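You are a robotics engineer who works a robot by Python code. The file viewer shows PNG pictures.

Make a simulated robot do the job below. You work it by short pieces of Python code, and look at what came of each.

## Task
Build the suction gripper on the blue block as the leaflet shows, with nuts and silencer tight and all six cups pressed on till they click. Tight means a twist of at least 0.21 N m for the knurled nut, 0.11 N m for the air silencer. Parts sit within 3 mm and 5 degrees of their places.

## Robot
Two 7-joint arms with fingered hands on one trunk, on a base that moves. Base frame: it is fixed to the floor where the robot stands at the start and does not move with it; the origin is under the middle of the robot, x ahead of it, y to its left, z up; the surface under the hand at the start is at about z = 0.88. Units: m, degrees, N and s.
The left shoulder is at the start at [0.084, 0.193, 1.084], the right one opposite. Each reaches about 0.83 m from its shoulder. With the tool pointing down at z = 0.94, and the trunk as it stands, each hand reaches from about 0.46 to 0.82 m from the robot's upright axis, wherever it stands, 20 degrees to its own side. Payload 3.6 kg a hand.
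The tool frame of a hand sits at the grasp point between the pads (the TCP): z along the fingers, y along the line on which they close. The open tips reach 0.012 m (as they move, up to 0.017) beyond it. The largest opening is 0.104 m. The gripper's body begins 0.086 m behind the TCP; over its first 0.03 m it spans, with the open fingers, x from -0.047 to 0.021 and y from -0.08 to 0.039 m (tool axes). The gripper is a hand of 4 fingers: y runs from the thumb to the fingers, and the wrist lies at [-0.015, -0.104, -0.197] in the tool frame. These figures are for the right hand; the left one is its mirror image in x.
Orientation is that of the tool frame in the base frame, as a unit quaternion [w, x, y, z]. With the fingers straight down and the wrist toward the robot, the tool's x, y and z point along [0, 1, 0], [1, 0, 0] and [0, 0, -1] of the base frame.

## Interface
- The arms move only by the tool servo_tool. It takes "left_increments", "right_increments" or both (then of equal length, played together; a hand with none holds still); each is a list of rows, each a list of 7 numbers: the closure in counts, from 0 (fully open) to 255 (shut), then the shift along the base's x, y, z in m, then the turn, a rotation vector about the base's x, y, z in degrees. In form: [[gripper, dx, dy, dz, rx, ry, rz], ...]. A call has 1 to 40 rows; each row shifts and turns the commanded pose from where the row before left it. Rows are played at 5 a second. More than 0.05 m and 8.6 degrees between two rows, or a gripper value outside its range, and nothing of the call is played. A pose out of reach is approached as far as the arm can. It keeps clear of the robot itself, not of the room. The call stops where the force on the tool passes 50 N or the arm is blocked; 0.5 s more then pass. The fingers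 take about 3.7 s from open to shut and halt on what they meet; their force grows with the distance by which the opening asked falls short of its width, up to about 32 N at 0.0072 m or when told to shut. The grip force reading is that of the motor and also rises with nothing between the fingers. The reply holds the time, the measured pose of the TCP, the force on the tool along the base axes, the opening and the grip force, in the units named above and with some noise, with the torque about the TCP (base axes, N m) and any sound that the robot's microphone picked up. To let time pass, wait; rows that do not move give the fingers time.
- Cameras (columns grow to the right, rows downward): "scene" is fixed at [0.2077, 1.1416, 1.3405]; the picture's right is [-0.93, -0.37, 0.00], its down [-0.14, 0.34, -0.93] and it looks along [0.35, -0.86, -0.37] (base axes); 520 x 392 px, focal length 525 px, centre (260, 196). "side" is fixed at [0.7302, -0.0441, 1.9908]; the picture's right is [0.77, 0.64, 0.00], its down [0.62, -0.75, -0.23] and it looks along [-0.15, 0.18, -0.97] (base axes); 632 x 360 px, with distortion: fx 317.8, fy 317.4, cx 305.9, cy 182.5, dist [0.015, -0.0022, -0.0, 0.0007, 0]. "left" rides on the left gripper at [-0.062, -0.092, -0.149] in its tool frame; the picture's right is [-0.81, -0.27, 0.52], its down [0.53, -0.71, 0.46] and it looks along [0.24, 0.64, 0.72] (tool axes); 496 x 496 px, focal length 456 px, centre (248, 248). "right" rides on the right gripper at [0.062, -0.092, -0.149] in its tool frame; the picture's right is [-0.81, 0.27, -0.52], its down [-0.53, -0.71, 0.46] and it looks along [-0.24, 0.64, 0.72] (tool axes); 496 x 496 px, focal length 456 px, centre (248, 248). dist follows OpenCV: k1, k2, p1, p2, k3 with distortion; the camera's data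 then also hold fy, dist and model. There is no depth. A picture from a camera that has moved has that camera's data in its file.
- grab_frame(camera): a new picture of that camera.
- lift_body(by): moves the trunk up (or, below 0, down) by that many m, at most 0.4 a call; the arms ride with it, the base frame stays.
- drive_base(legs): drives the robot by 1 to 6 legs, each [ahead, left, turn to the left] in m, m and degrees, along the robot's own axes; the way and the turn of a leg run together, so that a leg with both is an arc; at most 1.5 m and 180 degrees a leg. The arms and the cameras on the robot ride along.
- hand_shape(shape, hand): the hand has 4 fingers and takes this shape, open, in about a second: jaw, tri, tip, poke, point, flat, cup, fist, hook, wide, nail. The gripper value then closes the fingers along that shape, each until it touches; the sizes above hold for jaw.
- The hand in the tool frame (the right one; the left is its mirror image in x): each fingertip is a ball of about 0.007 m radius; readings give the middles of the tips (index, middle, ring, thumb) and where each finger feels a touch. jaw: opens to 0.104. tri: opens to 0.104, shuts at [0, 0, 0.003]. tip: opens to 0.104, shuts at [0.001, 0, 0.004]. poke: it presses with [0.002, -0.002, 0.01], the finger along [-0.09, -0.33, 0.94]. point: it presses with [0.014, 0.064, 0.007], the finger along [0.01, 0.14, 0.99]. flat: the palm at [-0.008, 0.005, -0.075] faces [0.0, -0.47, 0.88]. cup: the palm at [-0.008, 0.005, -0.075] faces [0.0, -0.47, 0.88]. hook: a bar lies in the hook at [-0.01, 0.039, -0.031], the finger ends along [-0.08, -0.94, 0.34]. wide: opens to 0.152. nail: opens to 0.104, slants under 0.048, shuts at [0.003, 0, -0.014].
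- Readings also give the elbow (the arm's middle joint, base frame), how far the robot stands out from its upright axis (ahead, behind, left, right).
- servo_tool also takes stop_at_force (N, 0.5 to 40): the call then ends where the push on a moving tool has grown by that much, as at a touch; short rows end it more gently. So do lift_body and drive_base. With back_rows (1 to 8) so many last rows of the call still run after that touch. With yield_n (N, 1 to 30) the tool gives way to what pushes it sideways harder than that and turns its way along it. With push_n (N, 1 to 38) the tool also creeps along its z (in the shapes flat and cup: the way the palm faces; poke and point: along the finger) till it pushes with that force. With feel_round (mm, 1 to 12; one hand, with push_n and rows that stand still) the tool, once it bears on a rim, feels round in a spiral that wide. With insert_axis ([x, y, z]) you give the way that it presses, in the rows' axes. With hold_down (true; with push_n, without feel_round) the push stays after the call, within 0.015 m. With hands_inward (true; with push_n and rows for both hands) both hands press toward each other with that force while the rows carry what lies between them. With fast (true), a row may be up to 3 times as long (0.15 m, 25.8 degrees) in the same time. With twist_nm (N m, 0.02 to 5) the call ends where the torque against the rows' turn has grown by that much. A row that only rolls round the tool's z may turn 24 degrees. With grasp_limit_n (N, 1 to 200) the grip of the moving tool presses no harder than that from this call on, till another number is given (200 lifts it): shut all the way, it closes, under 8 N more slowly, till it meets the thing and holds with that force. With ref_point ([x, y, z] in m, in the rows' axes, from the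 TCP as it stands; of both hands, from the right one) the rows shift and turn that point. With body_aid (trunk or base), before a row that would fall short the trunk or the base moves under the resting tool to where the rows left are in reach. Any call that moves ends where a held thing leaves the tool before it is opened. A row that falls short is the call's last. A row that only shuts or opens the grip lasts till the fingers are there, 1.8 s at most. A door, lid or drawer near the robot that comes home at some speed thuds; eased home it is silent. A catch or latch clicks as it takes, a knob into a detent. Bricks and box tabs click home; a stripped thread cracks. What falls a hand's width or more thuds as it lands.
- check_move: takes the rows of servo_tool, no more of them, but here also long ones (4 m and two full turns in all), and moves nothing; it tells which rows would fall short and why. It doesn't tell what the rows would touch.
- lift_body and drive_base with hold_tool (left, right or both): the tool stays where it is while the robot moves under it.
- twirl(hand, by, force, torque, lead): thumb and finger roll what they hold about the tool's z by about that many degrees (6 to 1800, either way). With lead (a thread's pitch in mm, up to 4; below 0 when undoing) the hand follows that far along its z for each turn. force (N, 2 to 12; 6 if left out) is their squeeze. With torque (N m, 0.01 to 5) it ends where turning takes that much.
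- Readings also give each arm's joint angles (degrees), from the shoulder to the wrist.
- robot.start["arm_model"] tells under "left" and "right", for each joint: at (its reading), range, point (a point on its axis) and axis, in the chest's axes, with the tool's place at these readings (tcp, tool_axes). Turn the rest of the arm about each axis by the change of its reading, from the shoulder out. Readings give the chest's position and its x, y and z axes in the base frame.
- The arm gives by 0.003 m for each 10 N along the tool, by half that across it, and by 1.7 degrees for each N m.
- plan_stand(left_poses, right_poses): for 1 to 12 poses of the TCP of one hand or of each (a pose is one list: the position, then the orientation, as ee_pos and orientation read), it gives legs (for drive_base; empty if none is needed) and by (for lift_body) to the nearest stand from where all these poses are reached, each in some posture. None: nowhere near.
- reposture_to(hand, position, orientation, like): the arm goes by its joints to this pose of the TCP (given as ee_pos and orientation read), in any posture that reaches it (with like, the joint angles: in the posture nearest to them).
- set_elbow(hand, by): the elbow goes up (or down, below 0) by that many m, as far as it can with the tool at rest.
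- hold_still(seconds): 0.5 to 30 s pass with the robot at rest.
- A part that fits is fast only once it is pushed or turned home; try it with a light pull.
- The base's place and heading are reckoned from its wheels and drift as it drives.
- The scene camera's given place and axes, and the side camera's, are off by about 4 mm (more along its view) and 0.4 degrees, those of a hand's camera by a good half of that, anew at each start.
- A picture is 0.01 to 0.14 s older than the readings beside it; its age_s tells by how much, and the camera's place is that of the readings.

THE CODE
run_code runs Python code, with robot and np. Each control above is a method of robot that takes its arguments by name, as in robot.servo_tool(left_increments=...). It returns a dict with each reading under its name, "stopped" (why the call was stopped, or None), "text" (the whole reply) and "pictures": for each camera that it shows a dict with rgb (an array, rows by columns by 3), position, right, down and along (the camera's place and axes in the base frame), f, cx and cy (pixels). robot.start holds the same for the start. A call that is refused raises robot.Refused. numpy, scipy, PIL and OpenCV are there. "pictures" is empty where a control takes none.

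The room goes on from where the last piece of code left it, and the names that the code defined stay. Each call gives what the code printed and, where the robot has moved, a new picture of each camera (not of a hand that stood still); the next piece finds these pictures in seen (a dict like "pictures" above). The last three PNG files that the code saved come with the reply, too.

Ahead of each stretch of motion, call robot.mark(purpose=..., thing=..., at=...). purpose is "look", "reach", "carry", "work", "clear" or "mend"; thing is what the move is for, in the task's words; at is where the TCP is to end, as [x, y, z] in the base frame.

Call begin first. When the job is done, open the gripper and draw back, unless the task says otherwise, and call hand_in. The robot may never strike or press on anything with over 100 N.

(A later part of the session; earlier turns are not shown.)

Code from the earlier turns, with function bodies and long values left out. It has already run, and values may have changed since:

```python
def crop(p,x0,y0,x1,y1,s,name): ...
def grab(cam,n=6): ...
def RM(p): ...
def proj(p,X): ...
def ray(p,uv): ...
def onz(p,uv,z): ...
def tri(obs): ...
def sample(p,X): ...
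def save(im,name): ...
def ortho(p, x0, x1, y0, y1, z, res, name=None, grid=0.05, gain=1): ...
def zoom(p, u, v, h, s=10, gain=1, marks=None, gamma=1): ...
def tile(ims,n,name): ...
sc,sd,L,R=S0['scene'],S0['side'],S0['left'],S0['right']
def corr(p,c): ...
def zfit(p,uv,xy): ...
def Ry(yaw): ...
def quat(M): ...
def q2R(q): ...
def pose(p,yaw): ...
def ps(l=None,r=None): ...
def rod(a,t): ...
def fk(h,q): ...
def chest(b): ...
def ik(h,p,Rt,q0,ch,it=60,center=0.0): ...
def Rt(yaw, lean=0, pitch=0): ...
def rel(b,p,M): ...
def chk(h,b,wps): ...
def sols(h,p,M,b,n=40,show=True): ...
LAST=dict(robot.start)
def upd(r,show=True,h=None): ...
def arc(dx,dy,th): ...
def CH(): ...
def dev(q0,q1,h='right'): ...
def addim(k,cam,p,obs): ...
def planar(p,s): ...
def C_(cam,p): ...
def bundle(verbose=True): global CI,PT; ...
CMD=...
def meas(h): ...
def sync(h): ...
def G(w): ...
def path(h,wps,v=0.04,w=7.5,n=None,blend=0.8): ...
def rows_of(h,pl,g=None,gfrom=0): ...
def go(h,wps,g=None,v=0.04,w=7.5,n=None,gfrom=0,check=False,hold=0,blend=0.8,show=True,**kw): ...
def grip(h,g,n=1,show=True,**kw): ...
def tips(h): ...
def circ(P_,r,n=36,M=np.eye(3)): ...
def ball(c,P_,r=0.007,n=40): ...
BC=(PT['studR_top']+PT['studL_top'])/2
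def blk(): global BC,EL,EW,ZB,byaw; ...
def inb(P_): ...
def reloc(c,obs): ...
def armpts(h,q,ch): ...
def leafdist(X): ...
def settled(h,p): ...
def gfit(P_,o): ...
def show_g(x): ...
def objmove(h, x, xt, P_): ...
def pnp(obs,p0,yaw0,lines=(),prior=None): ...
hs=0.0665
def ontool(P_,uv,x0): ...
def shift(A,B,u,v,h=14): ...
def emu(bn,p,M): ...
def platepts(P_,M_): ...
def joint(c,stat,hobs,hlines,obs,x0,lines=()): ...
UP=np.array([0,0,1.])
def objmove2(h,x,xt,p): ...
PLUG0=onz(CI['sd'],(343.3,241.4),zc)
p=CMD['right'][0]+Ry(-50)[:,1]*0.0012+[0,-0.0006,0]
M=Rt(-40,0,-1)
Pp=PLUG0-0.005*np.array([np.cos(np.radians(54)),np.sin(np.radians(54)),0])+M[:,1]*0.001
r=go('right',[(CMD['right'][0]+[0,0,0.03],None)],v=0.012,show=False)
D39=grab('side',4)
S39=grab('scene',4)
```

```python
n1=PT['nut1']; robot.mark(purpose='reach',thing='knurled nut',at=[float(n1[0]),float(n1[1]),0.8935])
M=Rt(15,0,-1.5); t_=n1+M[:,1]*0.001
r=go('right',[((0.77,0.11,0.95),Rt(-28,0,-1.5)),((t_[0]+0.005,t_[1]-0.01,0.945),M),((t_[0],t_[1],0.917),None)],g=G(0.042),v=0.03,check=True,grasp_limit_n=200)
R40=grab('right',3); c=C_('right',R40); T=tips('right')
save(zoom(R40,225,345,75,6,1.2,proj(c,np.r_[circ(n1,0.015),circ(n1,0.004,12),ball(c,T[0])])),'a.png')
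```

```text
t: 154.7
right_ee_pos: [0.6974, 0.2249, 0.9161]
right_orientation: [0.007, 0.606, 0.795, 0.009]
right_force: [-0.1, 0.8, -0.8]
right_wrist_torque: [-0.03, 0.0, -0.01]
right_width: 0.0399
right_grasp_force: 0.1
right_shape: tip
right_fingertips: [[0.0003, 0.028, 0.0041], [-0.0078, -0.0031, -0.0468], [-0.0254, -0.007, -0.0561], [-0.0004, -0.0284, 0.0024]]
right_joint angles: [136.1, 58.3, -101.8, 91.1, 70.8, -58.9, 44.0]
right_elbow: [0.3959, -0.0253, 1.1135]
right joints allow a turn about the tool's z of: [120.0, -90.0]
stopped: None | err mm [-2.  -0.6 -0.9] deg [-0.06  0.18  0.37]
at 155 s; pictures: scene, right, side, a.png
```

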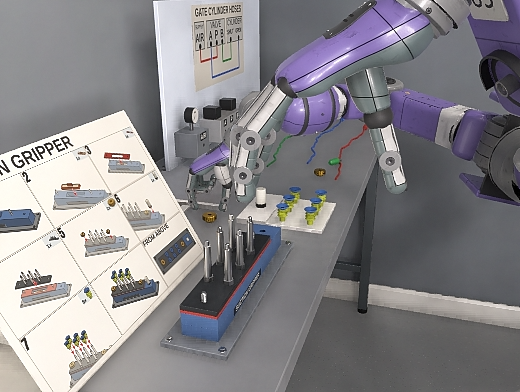

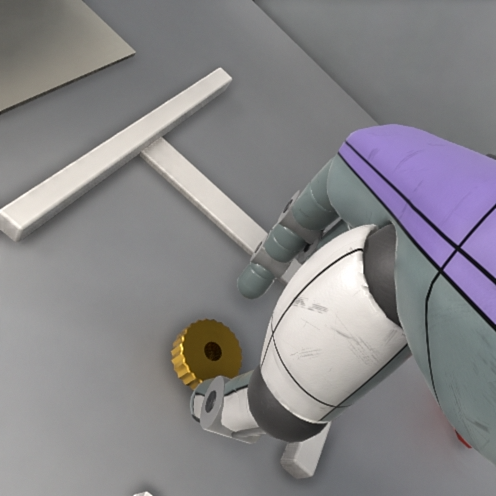

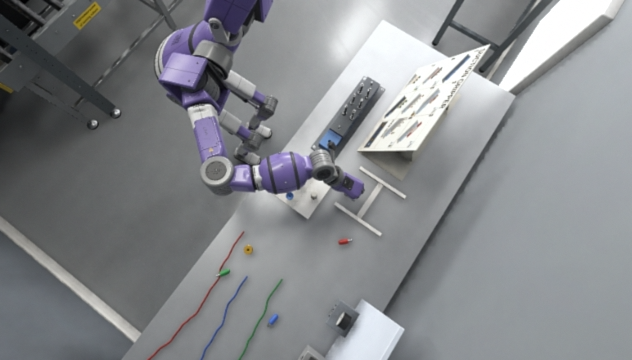

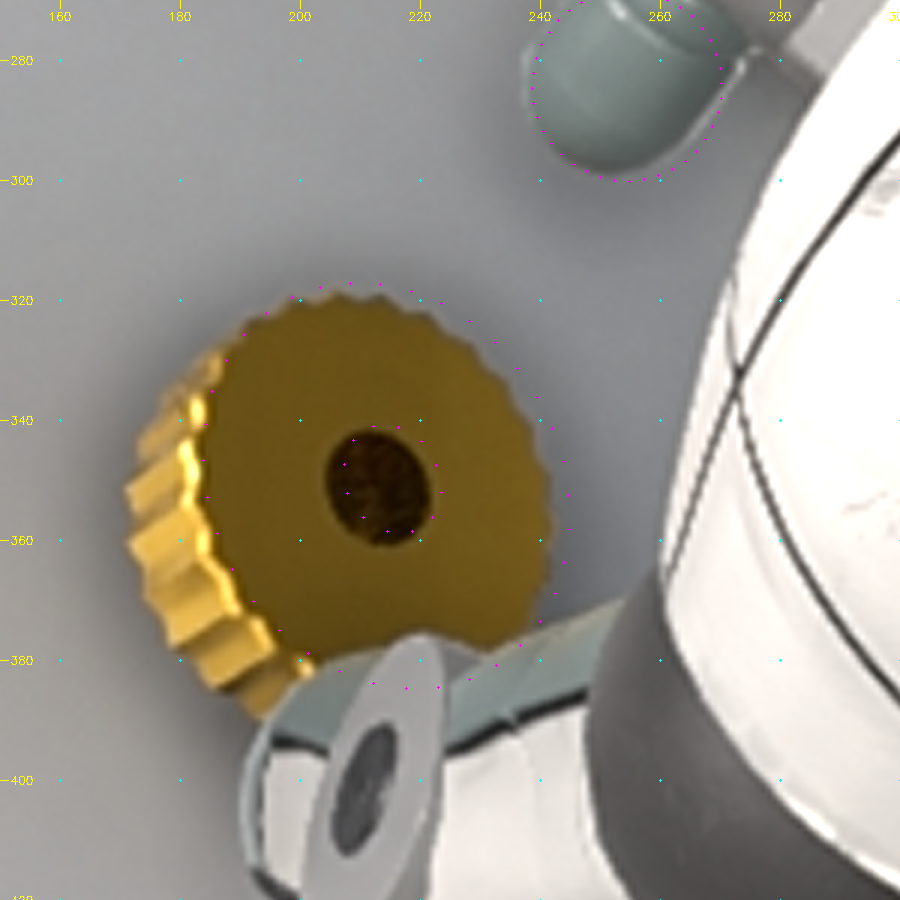

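```python
def seen_at(P_,uv,z,h='right'):
    # place of a point seen by the hand camera, given relative to the measured TCP (removes the picture's pose noise)
    c=C_(h,P_); p,M=settled(h,P_); pm=meas(h)[0]; pz=(p[2]+pm[2])/2
    X=onz(c,uv,z+p[2]-pz); return X-p
d=seen_at(R40,(213.1,351.4),0.894); print(d,d@M)
addim('R40','right',R40,dict(nut1=(213.1,351.4)))
p=CMD['right'][0]+[d[0],d[1],0]+M[:,1]*0.0008
r=go('right',[((p[0],p[1],0.908),None),((p[0],p[1],0.8937),None)],v=0.005,stop_at_force=3)
r=grip('right',G(0.016),n=4,grasp_limit_n=9); print(tips('right'))
R41=grab('right',3); P41=meas('right')
save(zoom(R41,235,335,60,6,1.2),'a.png')
```

```text
[-0.0011  0.0013 -0.0215] [ 0.0015 -0.0013  0.0214]
t: 156.4
right_ee_pos: [0.6965, 0.2253, 0.8941]
right_orientation: [0.008, 0.606, 0.795, 0.009]
right_force: [0.1, 0.7, -0.1]
right_wrist_torque: [0.04, 0.01, 0.0]
right_width: 0.0399
right_grasp_force: 0.1
right_shape: tip
right_fingertips: [[0.0003, 0.028, 0.0041], [-0.0078, -0.0031, -0.0468], [-0.0254, -0.007, -0.0561], [-0.0004, -0.0284, 0.0024]]
right_joint angles: [133.4, 58.4, -102.1, 91.4, 68.5, -56.7, 45.6]
right_elbow: [0.4001, -0.026, 1.1062]
right joints allow a turn about the tool's z of: [120.0, -90.0]
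stopped: None | err mm [-2.6 -1.6  0.4] deg [-0.13  0.09  0.36]
t: 158.1
right_ee_pos: [0.6965, 0.2254, 0.8939]
right_orientation: [0.008, 0.606, 0.795, 0.009]
right_force: [0.3, 0.2, 0.3]
right_mean force: [-0.15, 0.06, 0.01]
right_wrist_torque: [0.04, -0.01, 0.01]
right_width: 0.0283
right_grasp_force: 8.1
right_shape: tip
right_fingertips: [[0.0001, 0.0194, 0.0033], [-0.0075, -0.0026, -0.0579], [-0.0258, -0.0062, -0.0642], [-0.0002, -0.0196, 0.003]]
right_touch: [[0.0012, 0.0155, 0.0027], -, -, [-0.0011, -0.015, 0.0028]]
right_joint angles: [133.4, 58.4, -102.1, 91.4, 68.5, -56.7, 45.7]
right_elbow: [0.4001, -0.026, 1.1062]
right joints allow a turn about the tool's z of: [120.0, -90.0]
[[0.7153 0.2307 0.8911]
 [0.6946 0.2172 0.9517]
 [0.6958 0.1986 0.958 ]
 [0.6777 0.22   0.8904]]
at 158 s; pictures: scene, right, side, a.png
```

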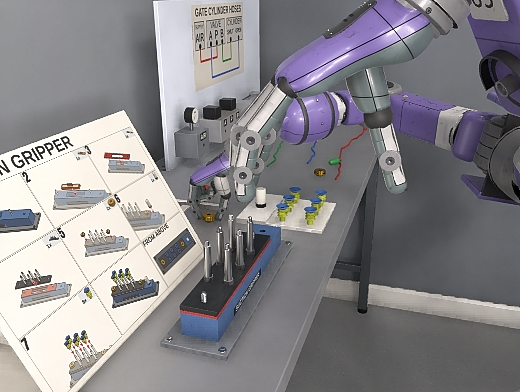

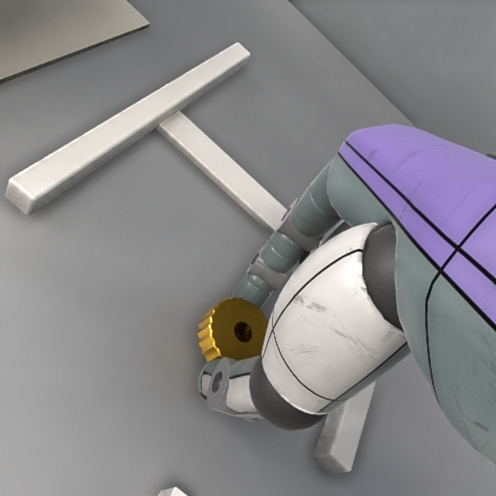

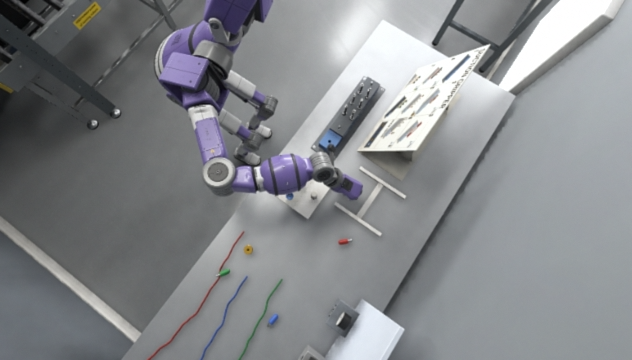

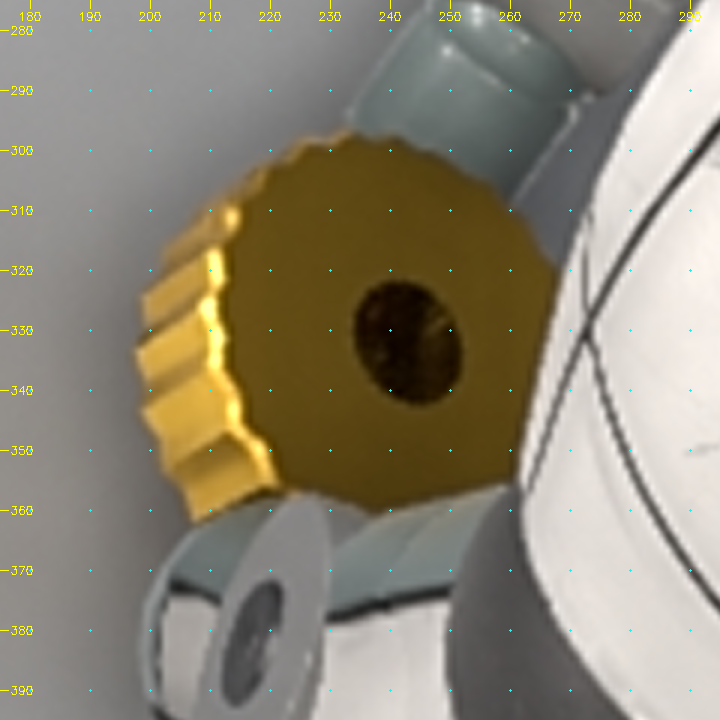

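```python
sL=BC+EL*0.105; sR=BC-EL*0.105
robot.mark(purpose='carry',thing='knurled nut',at=[float(sL[0]),float(sL[1]),0.961])
r=go('right',[(CMD['right'][0]+[0,0,0.02],None)],v=0.007,show=False); print(r['stopped'],LAST['right_width'],r.get('right_touch'))
if not r['stopped'] and LAST['right_width']>0.024:
    M=Rt(40,0,-1.5)
    r=go('right',[((0.675,0.245,0.985),Rt(17,0,-1.5)),((0.585,0.36,1.036),Rt(28,0,-1.5)),((0.53,0.56,1.036),M),((sL[0],sL[1]+0.002,1.02),None),((sL[0],sL[1],0.99),None)],v=0.028,check=True,blend=0.6)
    R42=grab('right',3); c=C_('right',R42); S42=grab('scene',4); allp=np.array([PT[n] for n in['studL_top','blk_NL','blk_FL']]+[BC+EL*a+EW*b+UP*(0.011+hs) for a in(-.05,0,.05) for b in(-.016,.016)])
    tile([zoom(R42,215,345,60,6,1.2,proj(c,allp)),zoom(S42,203,280,30,12,1.1)],2,'a.png')
```

```text
None 0.0273 [[0.001, 0.0154, 0.0043], None, None, [-0.0009, -0.0142, 0.0023]]
t: 164.0
right_ee_pos: [0.5182, 0.5873, 0.9895]
right_orientation: [0.003, 0.423, 0.906, 0.012]
right_force: [0.4, 0.2, -0.5]
right_wrist_torque: [-0.01, 0.04, 0.02]
right_width: 0.0276
right_grasp_force: 8.9
right_shape: tip
right_fingertips: [[0.0002, 0.0201, 0.0047], [-0.0083, -0.003, -0.0596], [-0.0247, -0.0036, -0.0661], [0.0009, -0.0196, 0.0019]]
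right_touch: [[0.0017, 0.0148, 0.0042], -, -, [0.0002, -0.014, 0.0035]]
right_joint angles: [141.5, 11.4, -94.9, 84.2, 75.7, -67.7, 58.3]
right_elbow: [0.4254, 0.2169, 1.1741]
right joints allow a turn about the tool's z of: [80.0, -90.0]
stopped: None | err mm [-2.4  0.2 -0.5] deg [ 0.14  0.26 -0.05]
at 164 s; pictures: scene, right, side, a.png
```

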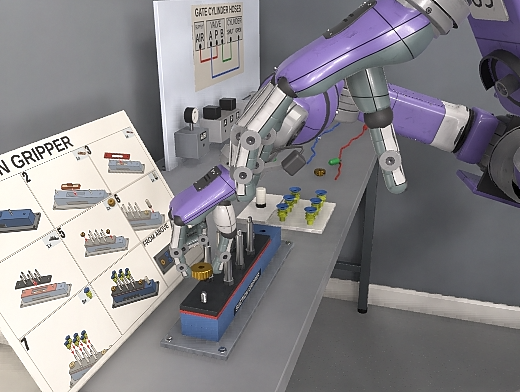

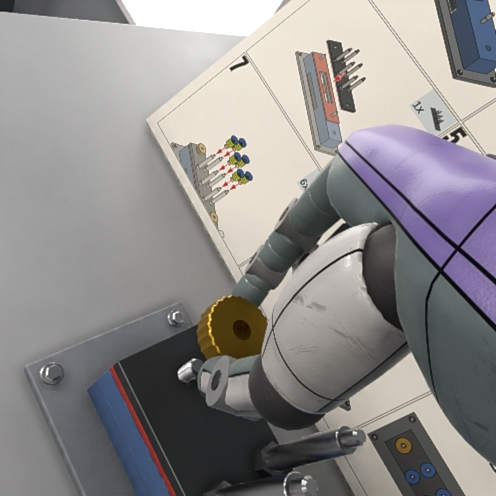

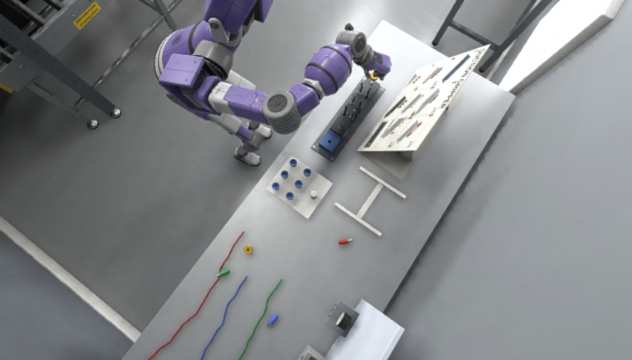

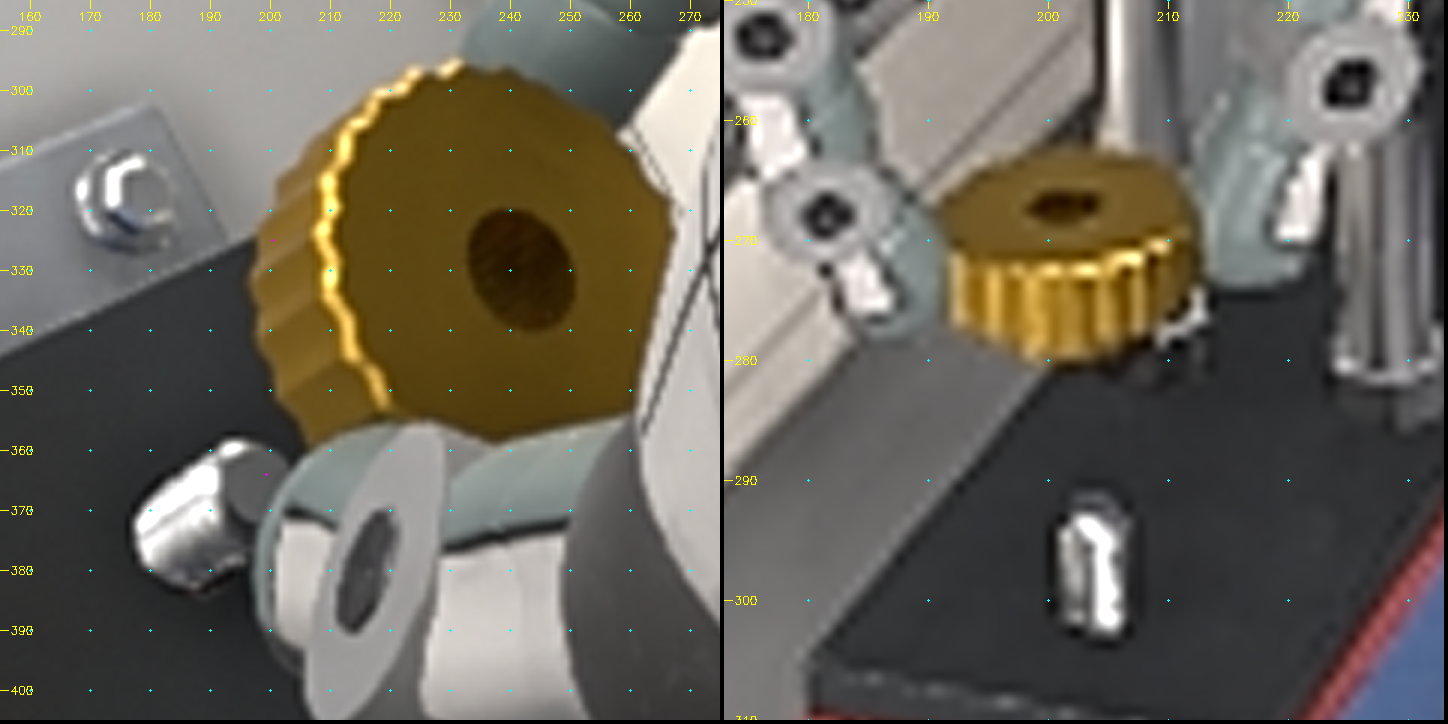

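```python
c=reloc(C_('right',R42),dict(studL_top=(197.3,365.2))); cs_=CI['sc']
X,e=tri([(c,(242,330)),(cs_,(201.4,267.2))]); print(inb(X),e,X-meas('right')[0],inb(PT['studL_top']))
def nutpts(X,Mn=np.eye(3)): return np.r_[circ(X,0.015,36,Mn),circ(X-Mn[:,2]*0.010,0.015,36,Mn),circ(X,0.0045,12,Mn)]
tile([zoom(R42,230,332,45,8,1.2,proj(c,nutpts(X))),zoom(S42,202,272,18,20,1.1,proj(cs_,nutpts(X))),zoom(R42,330,455,45,8,1.2,proj(c,allp))],2,'a.png')
```

```text
reloc [ 0.88 -0.    0.53] [ 0.2 -0.1  0.9 -0.   0.5]
[106.9   0.5  66.6] [array([ 0.3, -0.2]), array([0.1, 0.1])] [0.0027 0.0017 0.001 ] [104.9  -0.3  25.4]
at 164 s; pictures: a.png
```

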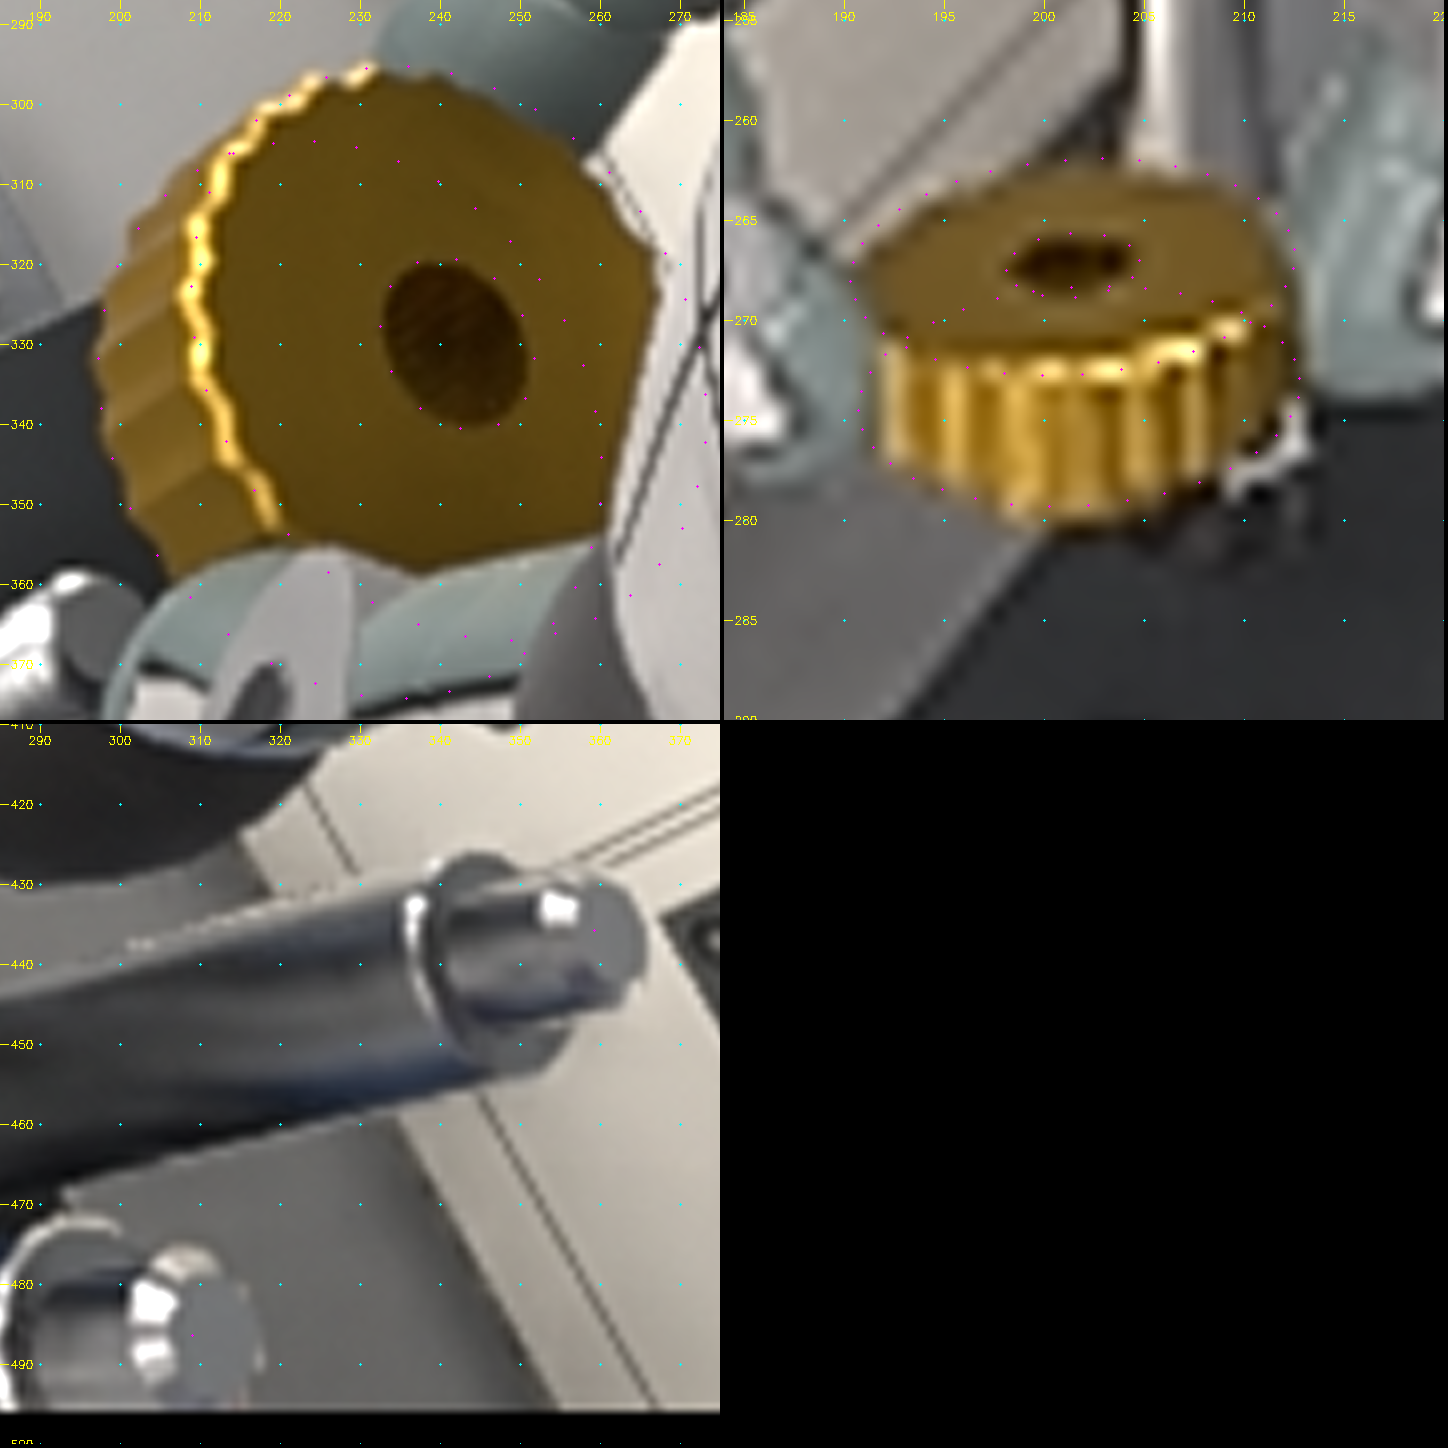

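```python
addim('R42','right',R42,dict(studL_top=(197.3,365.2),sFL=(361.5,436.2),sNL=(311.8,487.3)))
X42=X; p42=meas('right')[0]; ps42=settled('right',R42)[0]
p=CMD['right'][0]-EL*0.002-EW*0.0008-UP*0.0245
r=go('right',[(p,None)],v=0.007,hold=2)
R43=grab('right',3); c=C_('right',R43); S43=grab('scene',4)
print(inb(X42+meas('right')[0]-p42),inb(X42+settled('right',R43)[0]-ps42))
tile([zoom(R43,225,335,45,8,1.2),zoom(S43,203,290,18,20,1.1,proj(cs_,[PT['studL_top']+UP*z for z in np.arange(0,0.021,0.002)])),zoom(R43,370,450,45,8,1.2,proj(c,allp)),zoom(R43,130,370,45,8,1.2,proj(c,allp))],2,'a.png')
```

```text
t: 165.6
right_ee_pos: [0.5175, 0.5855, 0.9659]
right_orientation: [0.002, 0.423, 0.906, 0.013]
right_force: [0.0, 0.2, -0.3]
right_mean force: [0.37, -0.09, -0.64]
right_wrist_torque: [0.02, -0.02, 0.0]
right_width: 0.0276
right_grasp_force: 8.8
right_shape: tip
right_fingertips: [[0.0002, 0.0201, 0.0047], [-0.0083, -0.003, -0.0596], [-0.0247, -0.0036, -0.0661], [0.0009, -0.0196, 0.0019]]
right_touch: [[0.0016, 0.0152, 0.004], -, -, [-0.0003, -0.0147, 0.0035]]
right_joint angles: [139.3, 12.2, -96.0, 86.4, 72.7, -66.4, 60.6]
right_elbow: [0.4303, 0.2147, 1.159]
right joints allow a turn about the tool's z of: [80.0, -90.0]
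stopped: None | err mm [-2.4  0.4  0.4] deg [ 0.29  0.31 -0.05]
[105.1  -0.4  43. ] [104.    1.   42.7]
at 166 s; pictures: scene, right, side, a.png
```

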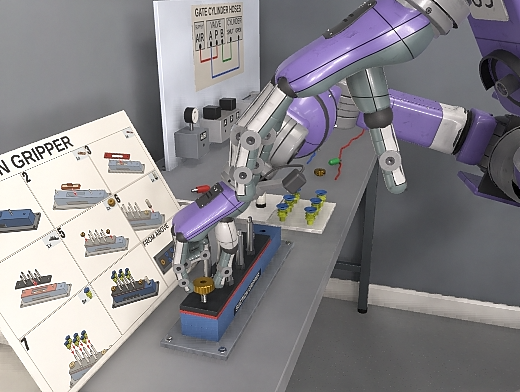

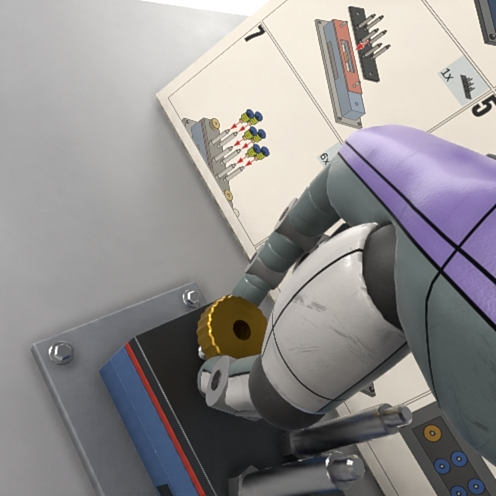

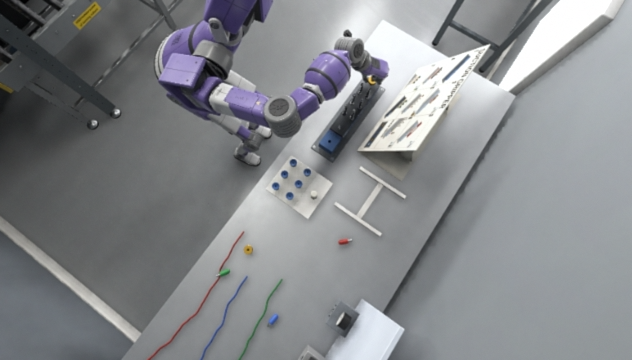

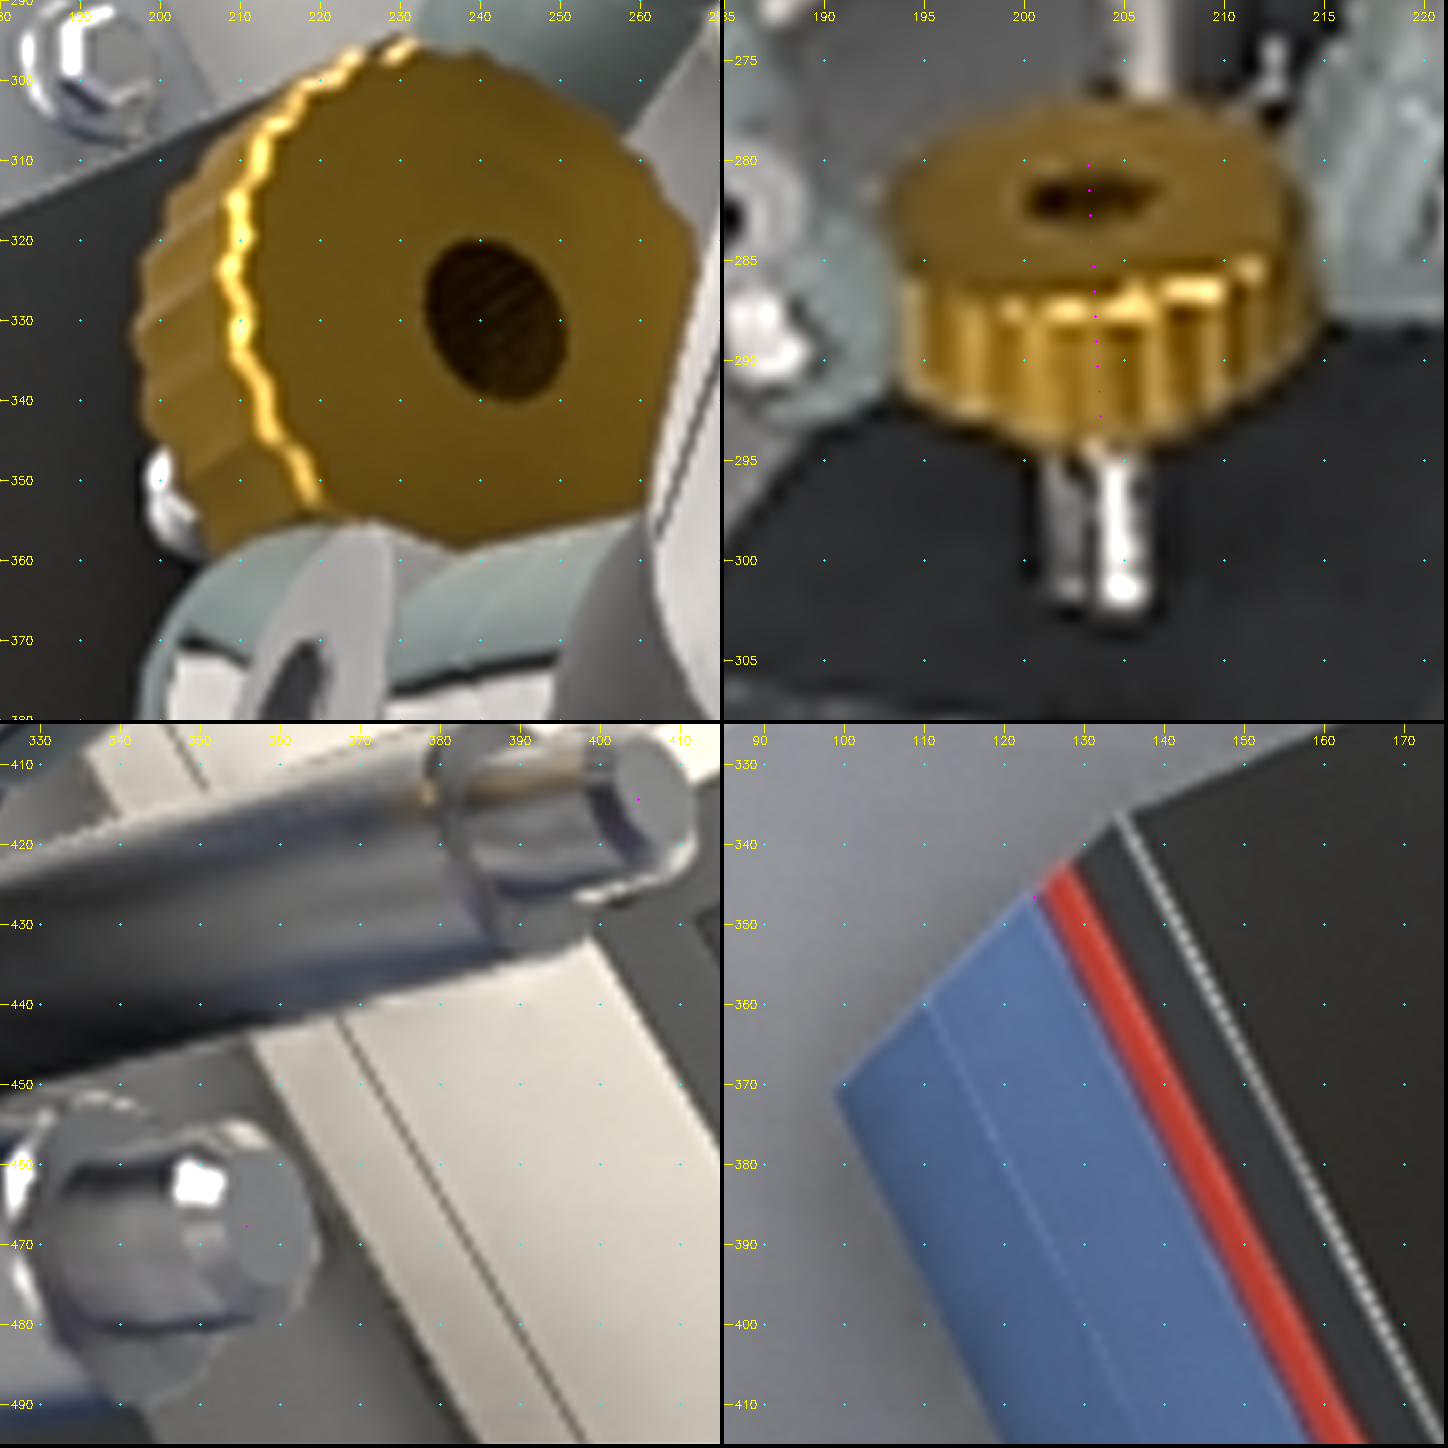

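```python
c42=reloc(C_('right',R42),dict(studL_top=(197.3,365.2)))
PT['sFL']=onz(c42,(361.5,436.2),ZB+0.011+hs); PT['sNL']=onz(c42,(311.8,487.3),ZB+0.011+hs); print(inb(PT['sFL']),inb(PT['sNL']))
c=reloc(C_('right',R43),dict(sFL=(406.8,414),sNL=(358.7,466.5),blk_NL=(123.7,345.7)))
X,e=tri([(c,(242,330)),(cs_,(203.5,281.9))]); print(inb(X),e)
d=PT['studL_top']-X; d[2]=0; print(d)
p=CMD['right'][0]+d*0.8
r=go('right',[(p-UP*0.002,None),(p-UP*0.014,None)],v=0.0012,stop_at_force=2.5)
S44=grab('scene',4);R44=grab('right',3)
tile([zoom(R44,225,335,45,8,1.2),zoom(S44,203,290,18,20,1.1,proj(cs_,[PT['studL_top']+UP*z for z in np.arange(0,0.021,0.002)]))],2,'a.png')
```

```text
reloc [ 0.88 -0.    0.53] [ 0.2 -0.1  0.9 -0.   0.5]
[49.3 16.9 77.5] [ 49.2 -15.2  77.5]
reloc [-0.22 -0.43 -0.06] [ 0.1 -1.  -0.4  1.1  0.4 -0.2 -0.2 -0.4 -0.1]
[103.7  -0.1  42. ] [array([ 0.2, -0.1]), array([0.1, 0.1])]
[-0.0003  0.0013  0.    ]
t: 168.5
right_ee_pos: [0.5184, 0.5867, 0.9545]
right_orientation: [0.002, 0.423, 0.906, 0.013]
right_force: [0.8, -0.4, 0.1]
right_wrist_torque: [-0.01, 0.0, -0.02]
right_width: 0.0277
right_grasp_force: 9.0
right_shape: tip
right_fingertips: [[0.0002, 0.0201, 0.0047], [-0.0083, -0.003, -0.0596], [-0.0247, -0.0036, -0.0661], [0.0009, -0.0196, 0.0019]]
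right_touch: [[0.0012, 0.0148, 0.0038], -, -, [0.0003, -0.0145, 0.0014]]
right_joint angles: [138.0, 12.1, -96.4, 86.7, 71.3, -65.9, 61.3]
right_elbow: [0.4356, 0.2141, 1.1538]
right joints allow a turn about the tool's z of: [80.0, -90.0]
stopped in row 12 (right hand): the force on the tool changed by as much as was asked; the commanded pose now lies on the row's line, as far along as the tool got
stopped: stopped in row 12 (right hand): the force on the tool changed by as much as was asked; the commanded pose now lies on the row's line, as far along as the tool got | err mm [-1.3  0.6  3. ] deg [ 0.29  0.31 -0.05]
at 169 s; pictures: scene, right, side, a.png
```

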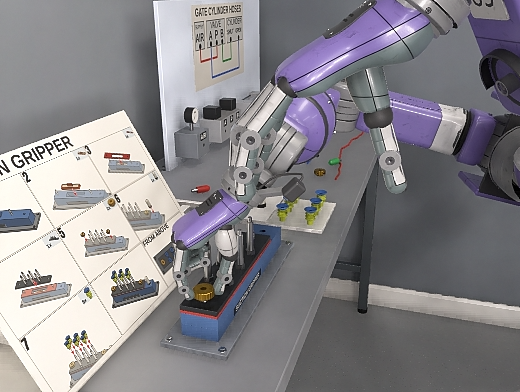

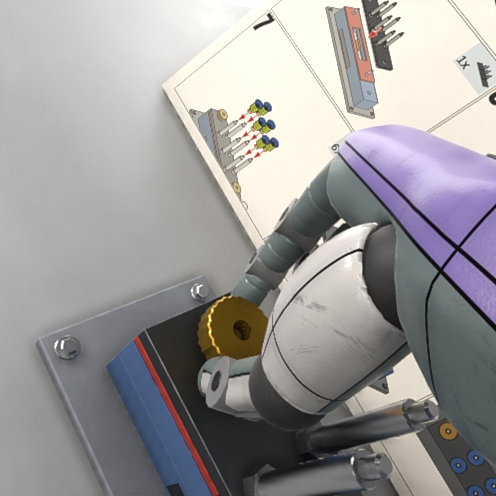

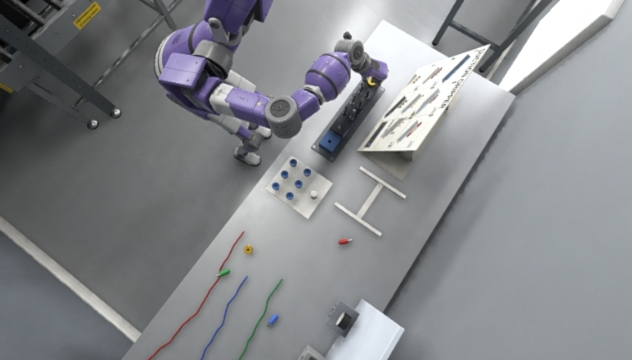

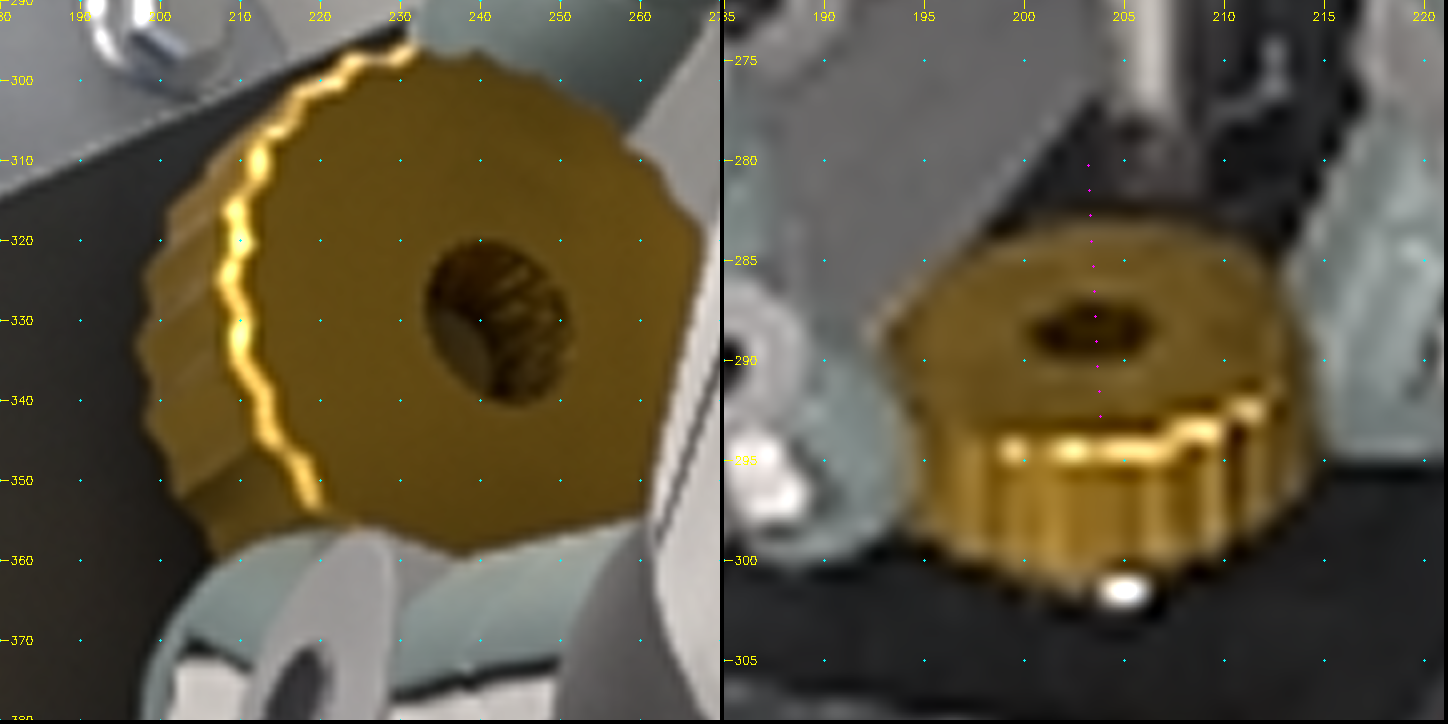

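```python
robot.mark(purpose='work',thing='knurled nut',at=[float(sL[0]),float(sL[1]),0.948])
r=upd(robot.twirl(hand='right',by=360,force=6,torque=0.27,lead=1.5),h='right'); print(r['stopped'])
S45=grab('scene',4);R45=grab('right',3)
tile([zoom(R45,225,335,45,8,1.2),zoom(S45,203,290,18,20,1.1,proj(cs_,[PT['studL_top']+UP*z for z in np.arange(0,0.021,0.002)]))],2,'a.png')
```

```text
t: 187.1
right_ee_pos: [0.5179, 0.5864, 0.9536]
right_orientation: [0.004, 0.423, 0.906, 0.012]
right_force: [-0.8, -0.1, 0.2]
right_wrist_torque: [0.01, -0.01, -0.01]
right_width: 0.0338
right_grasp_force: 0.1
right_shape: tip
right_fingertips: [[0.0054, 0.0235, 0.0039], [-0.008, -0.0032, -0.0509], [-0.0256, -0.0058, -0.0604], [-0.0046, -0.0228, 0.0029]]
right_joint angles: [137.9, 12.0, -96.5, 86.7, 71.1, -66.0, 61.3]
right_elbow: [0.4325, 0.2154, 1.1538]
fingers rolled: 359.0
strokes: 9
None
at 187 s; pictures: scene, right, side, a.png
```

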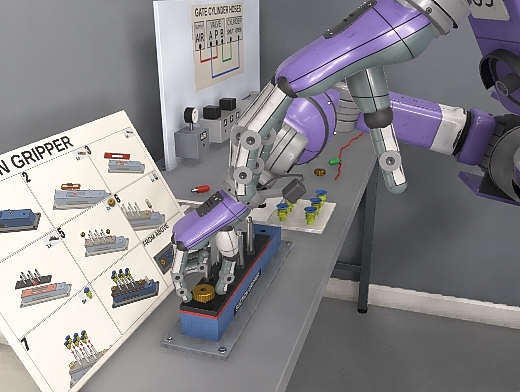

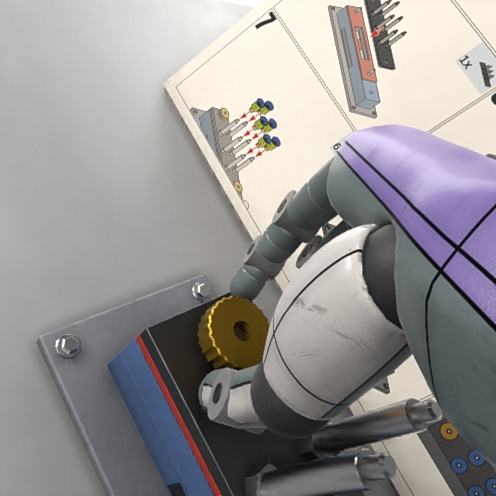

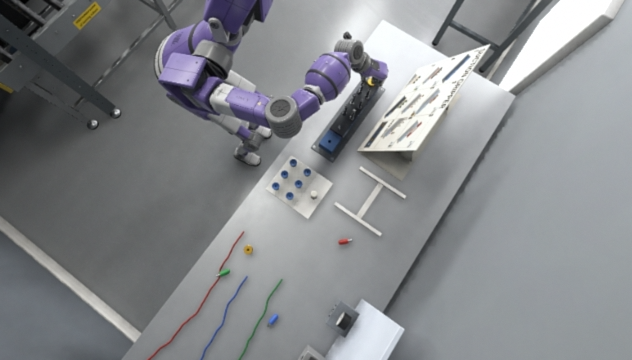

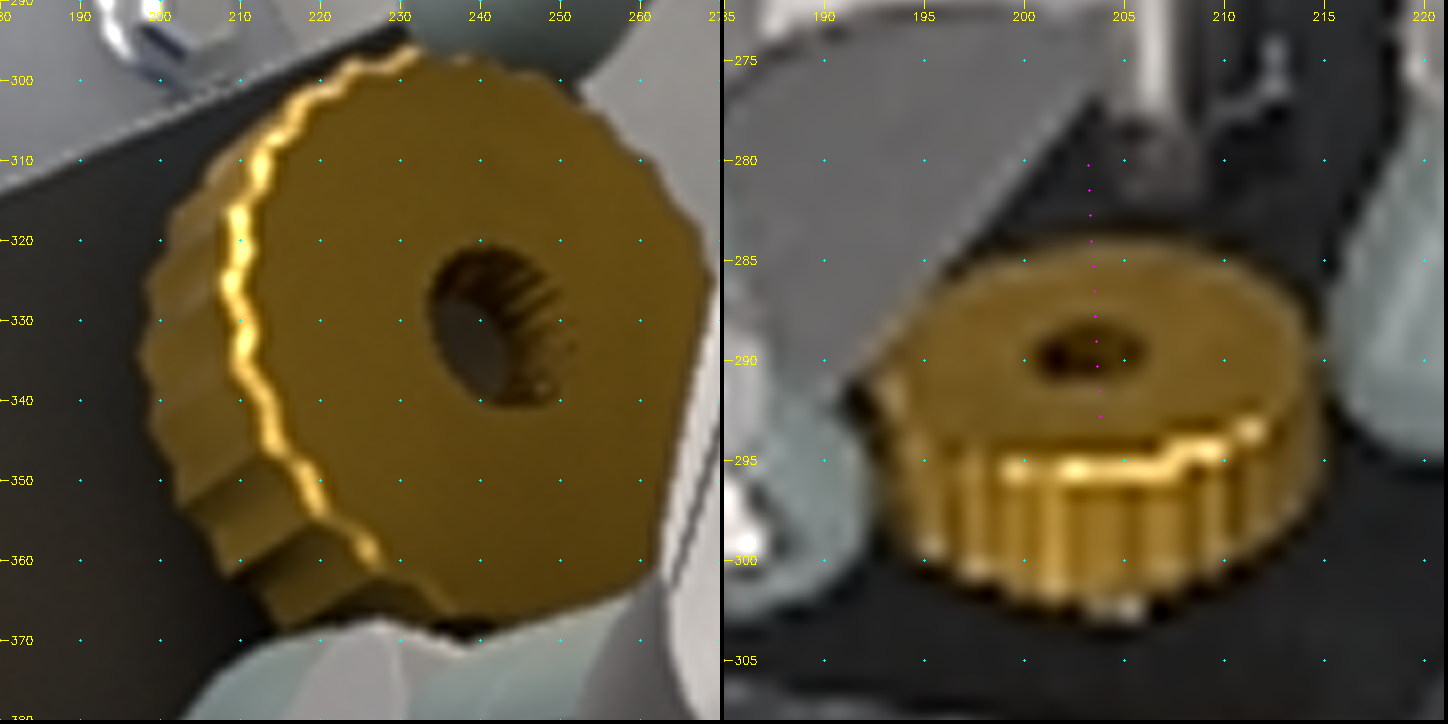

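```python
robot.mark(purpose='work',thing='knurled nut',at=[0.5184,0.5867,0.949])
r=robot.twirl(hand='right',by=1150,force=6,torque=0.27,lead=1.3); upd(r,h='right')
a1=grab('right',4); s1=grab('scene',8)
uv=proj(CI['sc'],sL)
tile([zoom(a1,245,330,110,2.5),zoom(s1,uv[0],uv[1],30,9)],2,'n.png')
```

```text
t: 254.5
right_ee_pos: [0.5054, 0.6093, 0.9488]
right_orientation: [-0.005, 0.64, 0.768, 0.007]
right_force: [0.8, -0.7, -0.2]
right_mean force: [-0.03, -0.1, 0.61]
right_wrist_torque: [0.0, -0.02, 0.0]
right_width: 0.0374
right_grasp_force: 0.1
right_shape: tip
right_fingertips: [[0.0002, 0.0261, 0.0038], [-0.0083, -0.0035, -0.0468], [-0.0248, -0.0076, -0.055], [0.0, -0.0268, 0.0024]]
right_joint angles: [131.4, -0.8, -88.3, 76.6, 60.1, -90.1, 86.3]
right_elbow: [0.4145, 0.2857, 1.1251]
fingers rolled: 897.0
strokes: 22
stopped: the twist at the wrist rose to the torque asked for
at 255 s; pictures: scene, right, side, n.png
```

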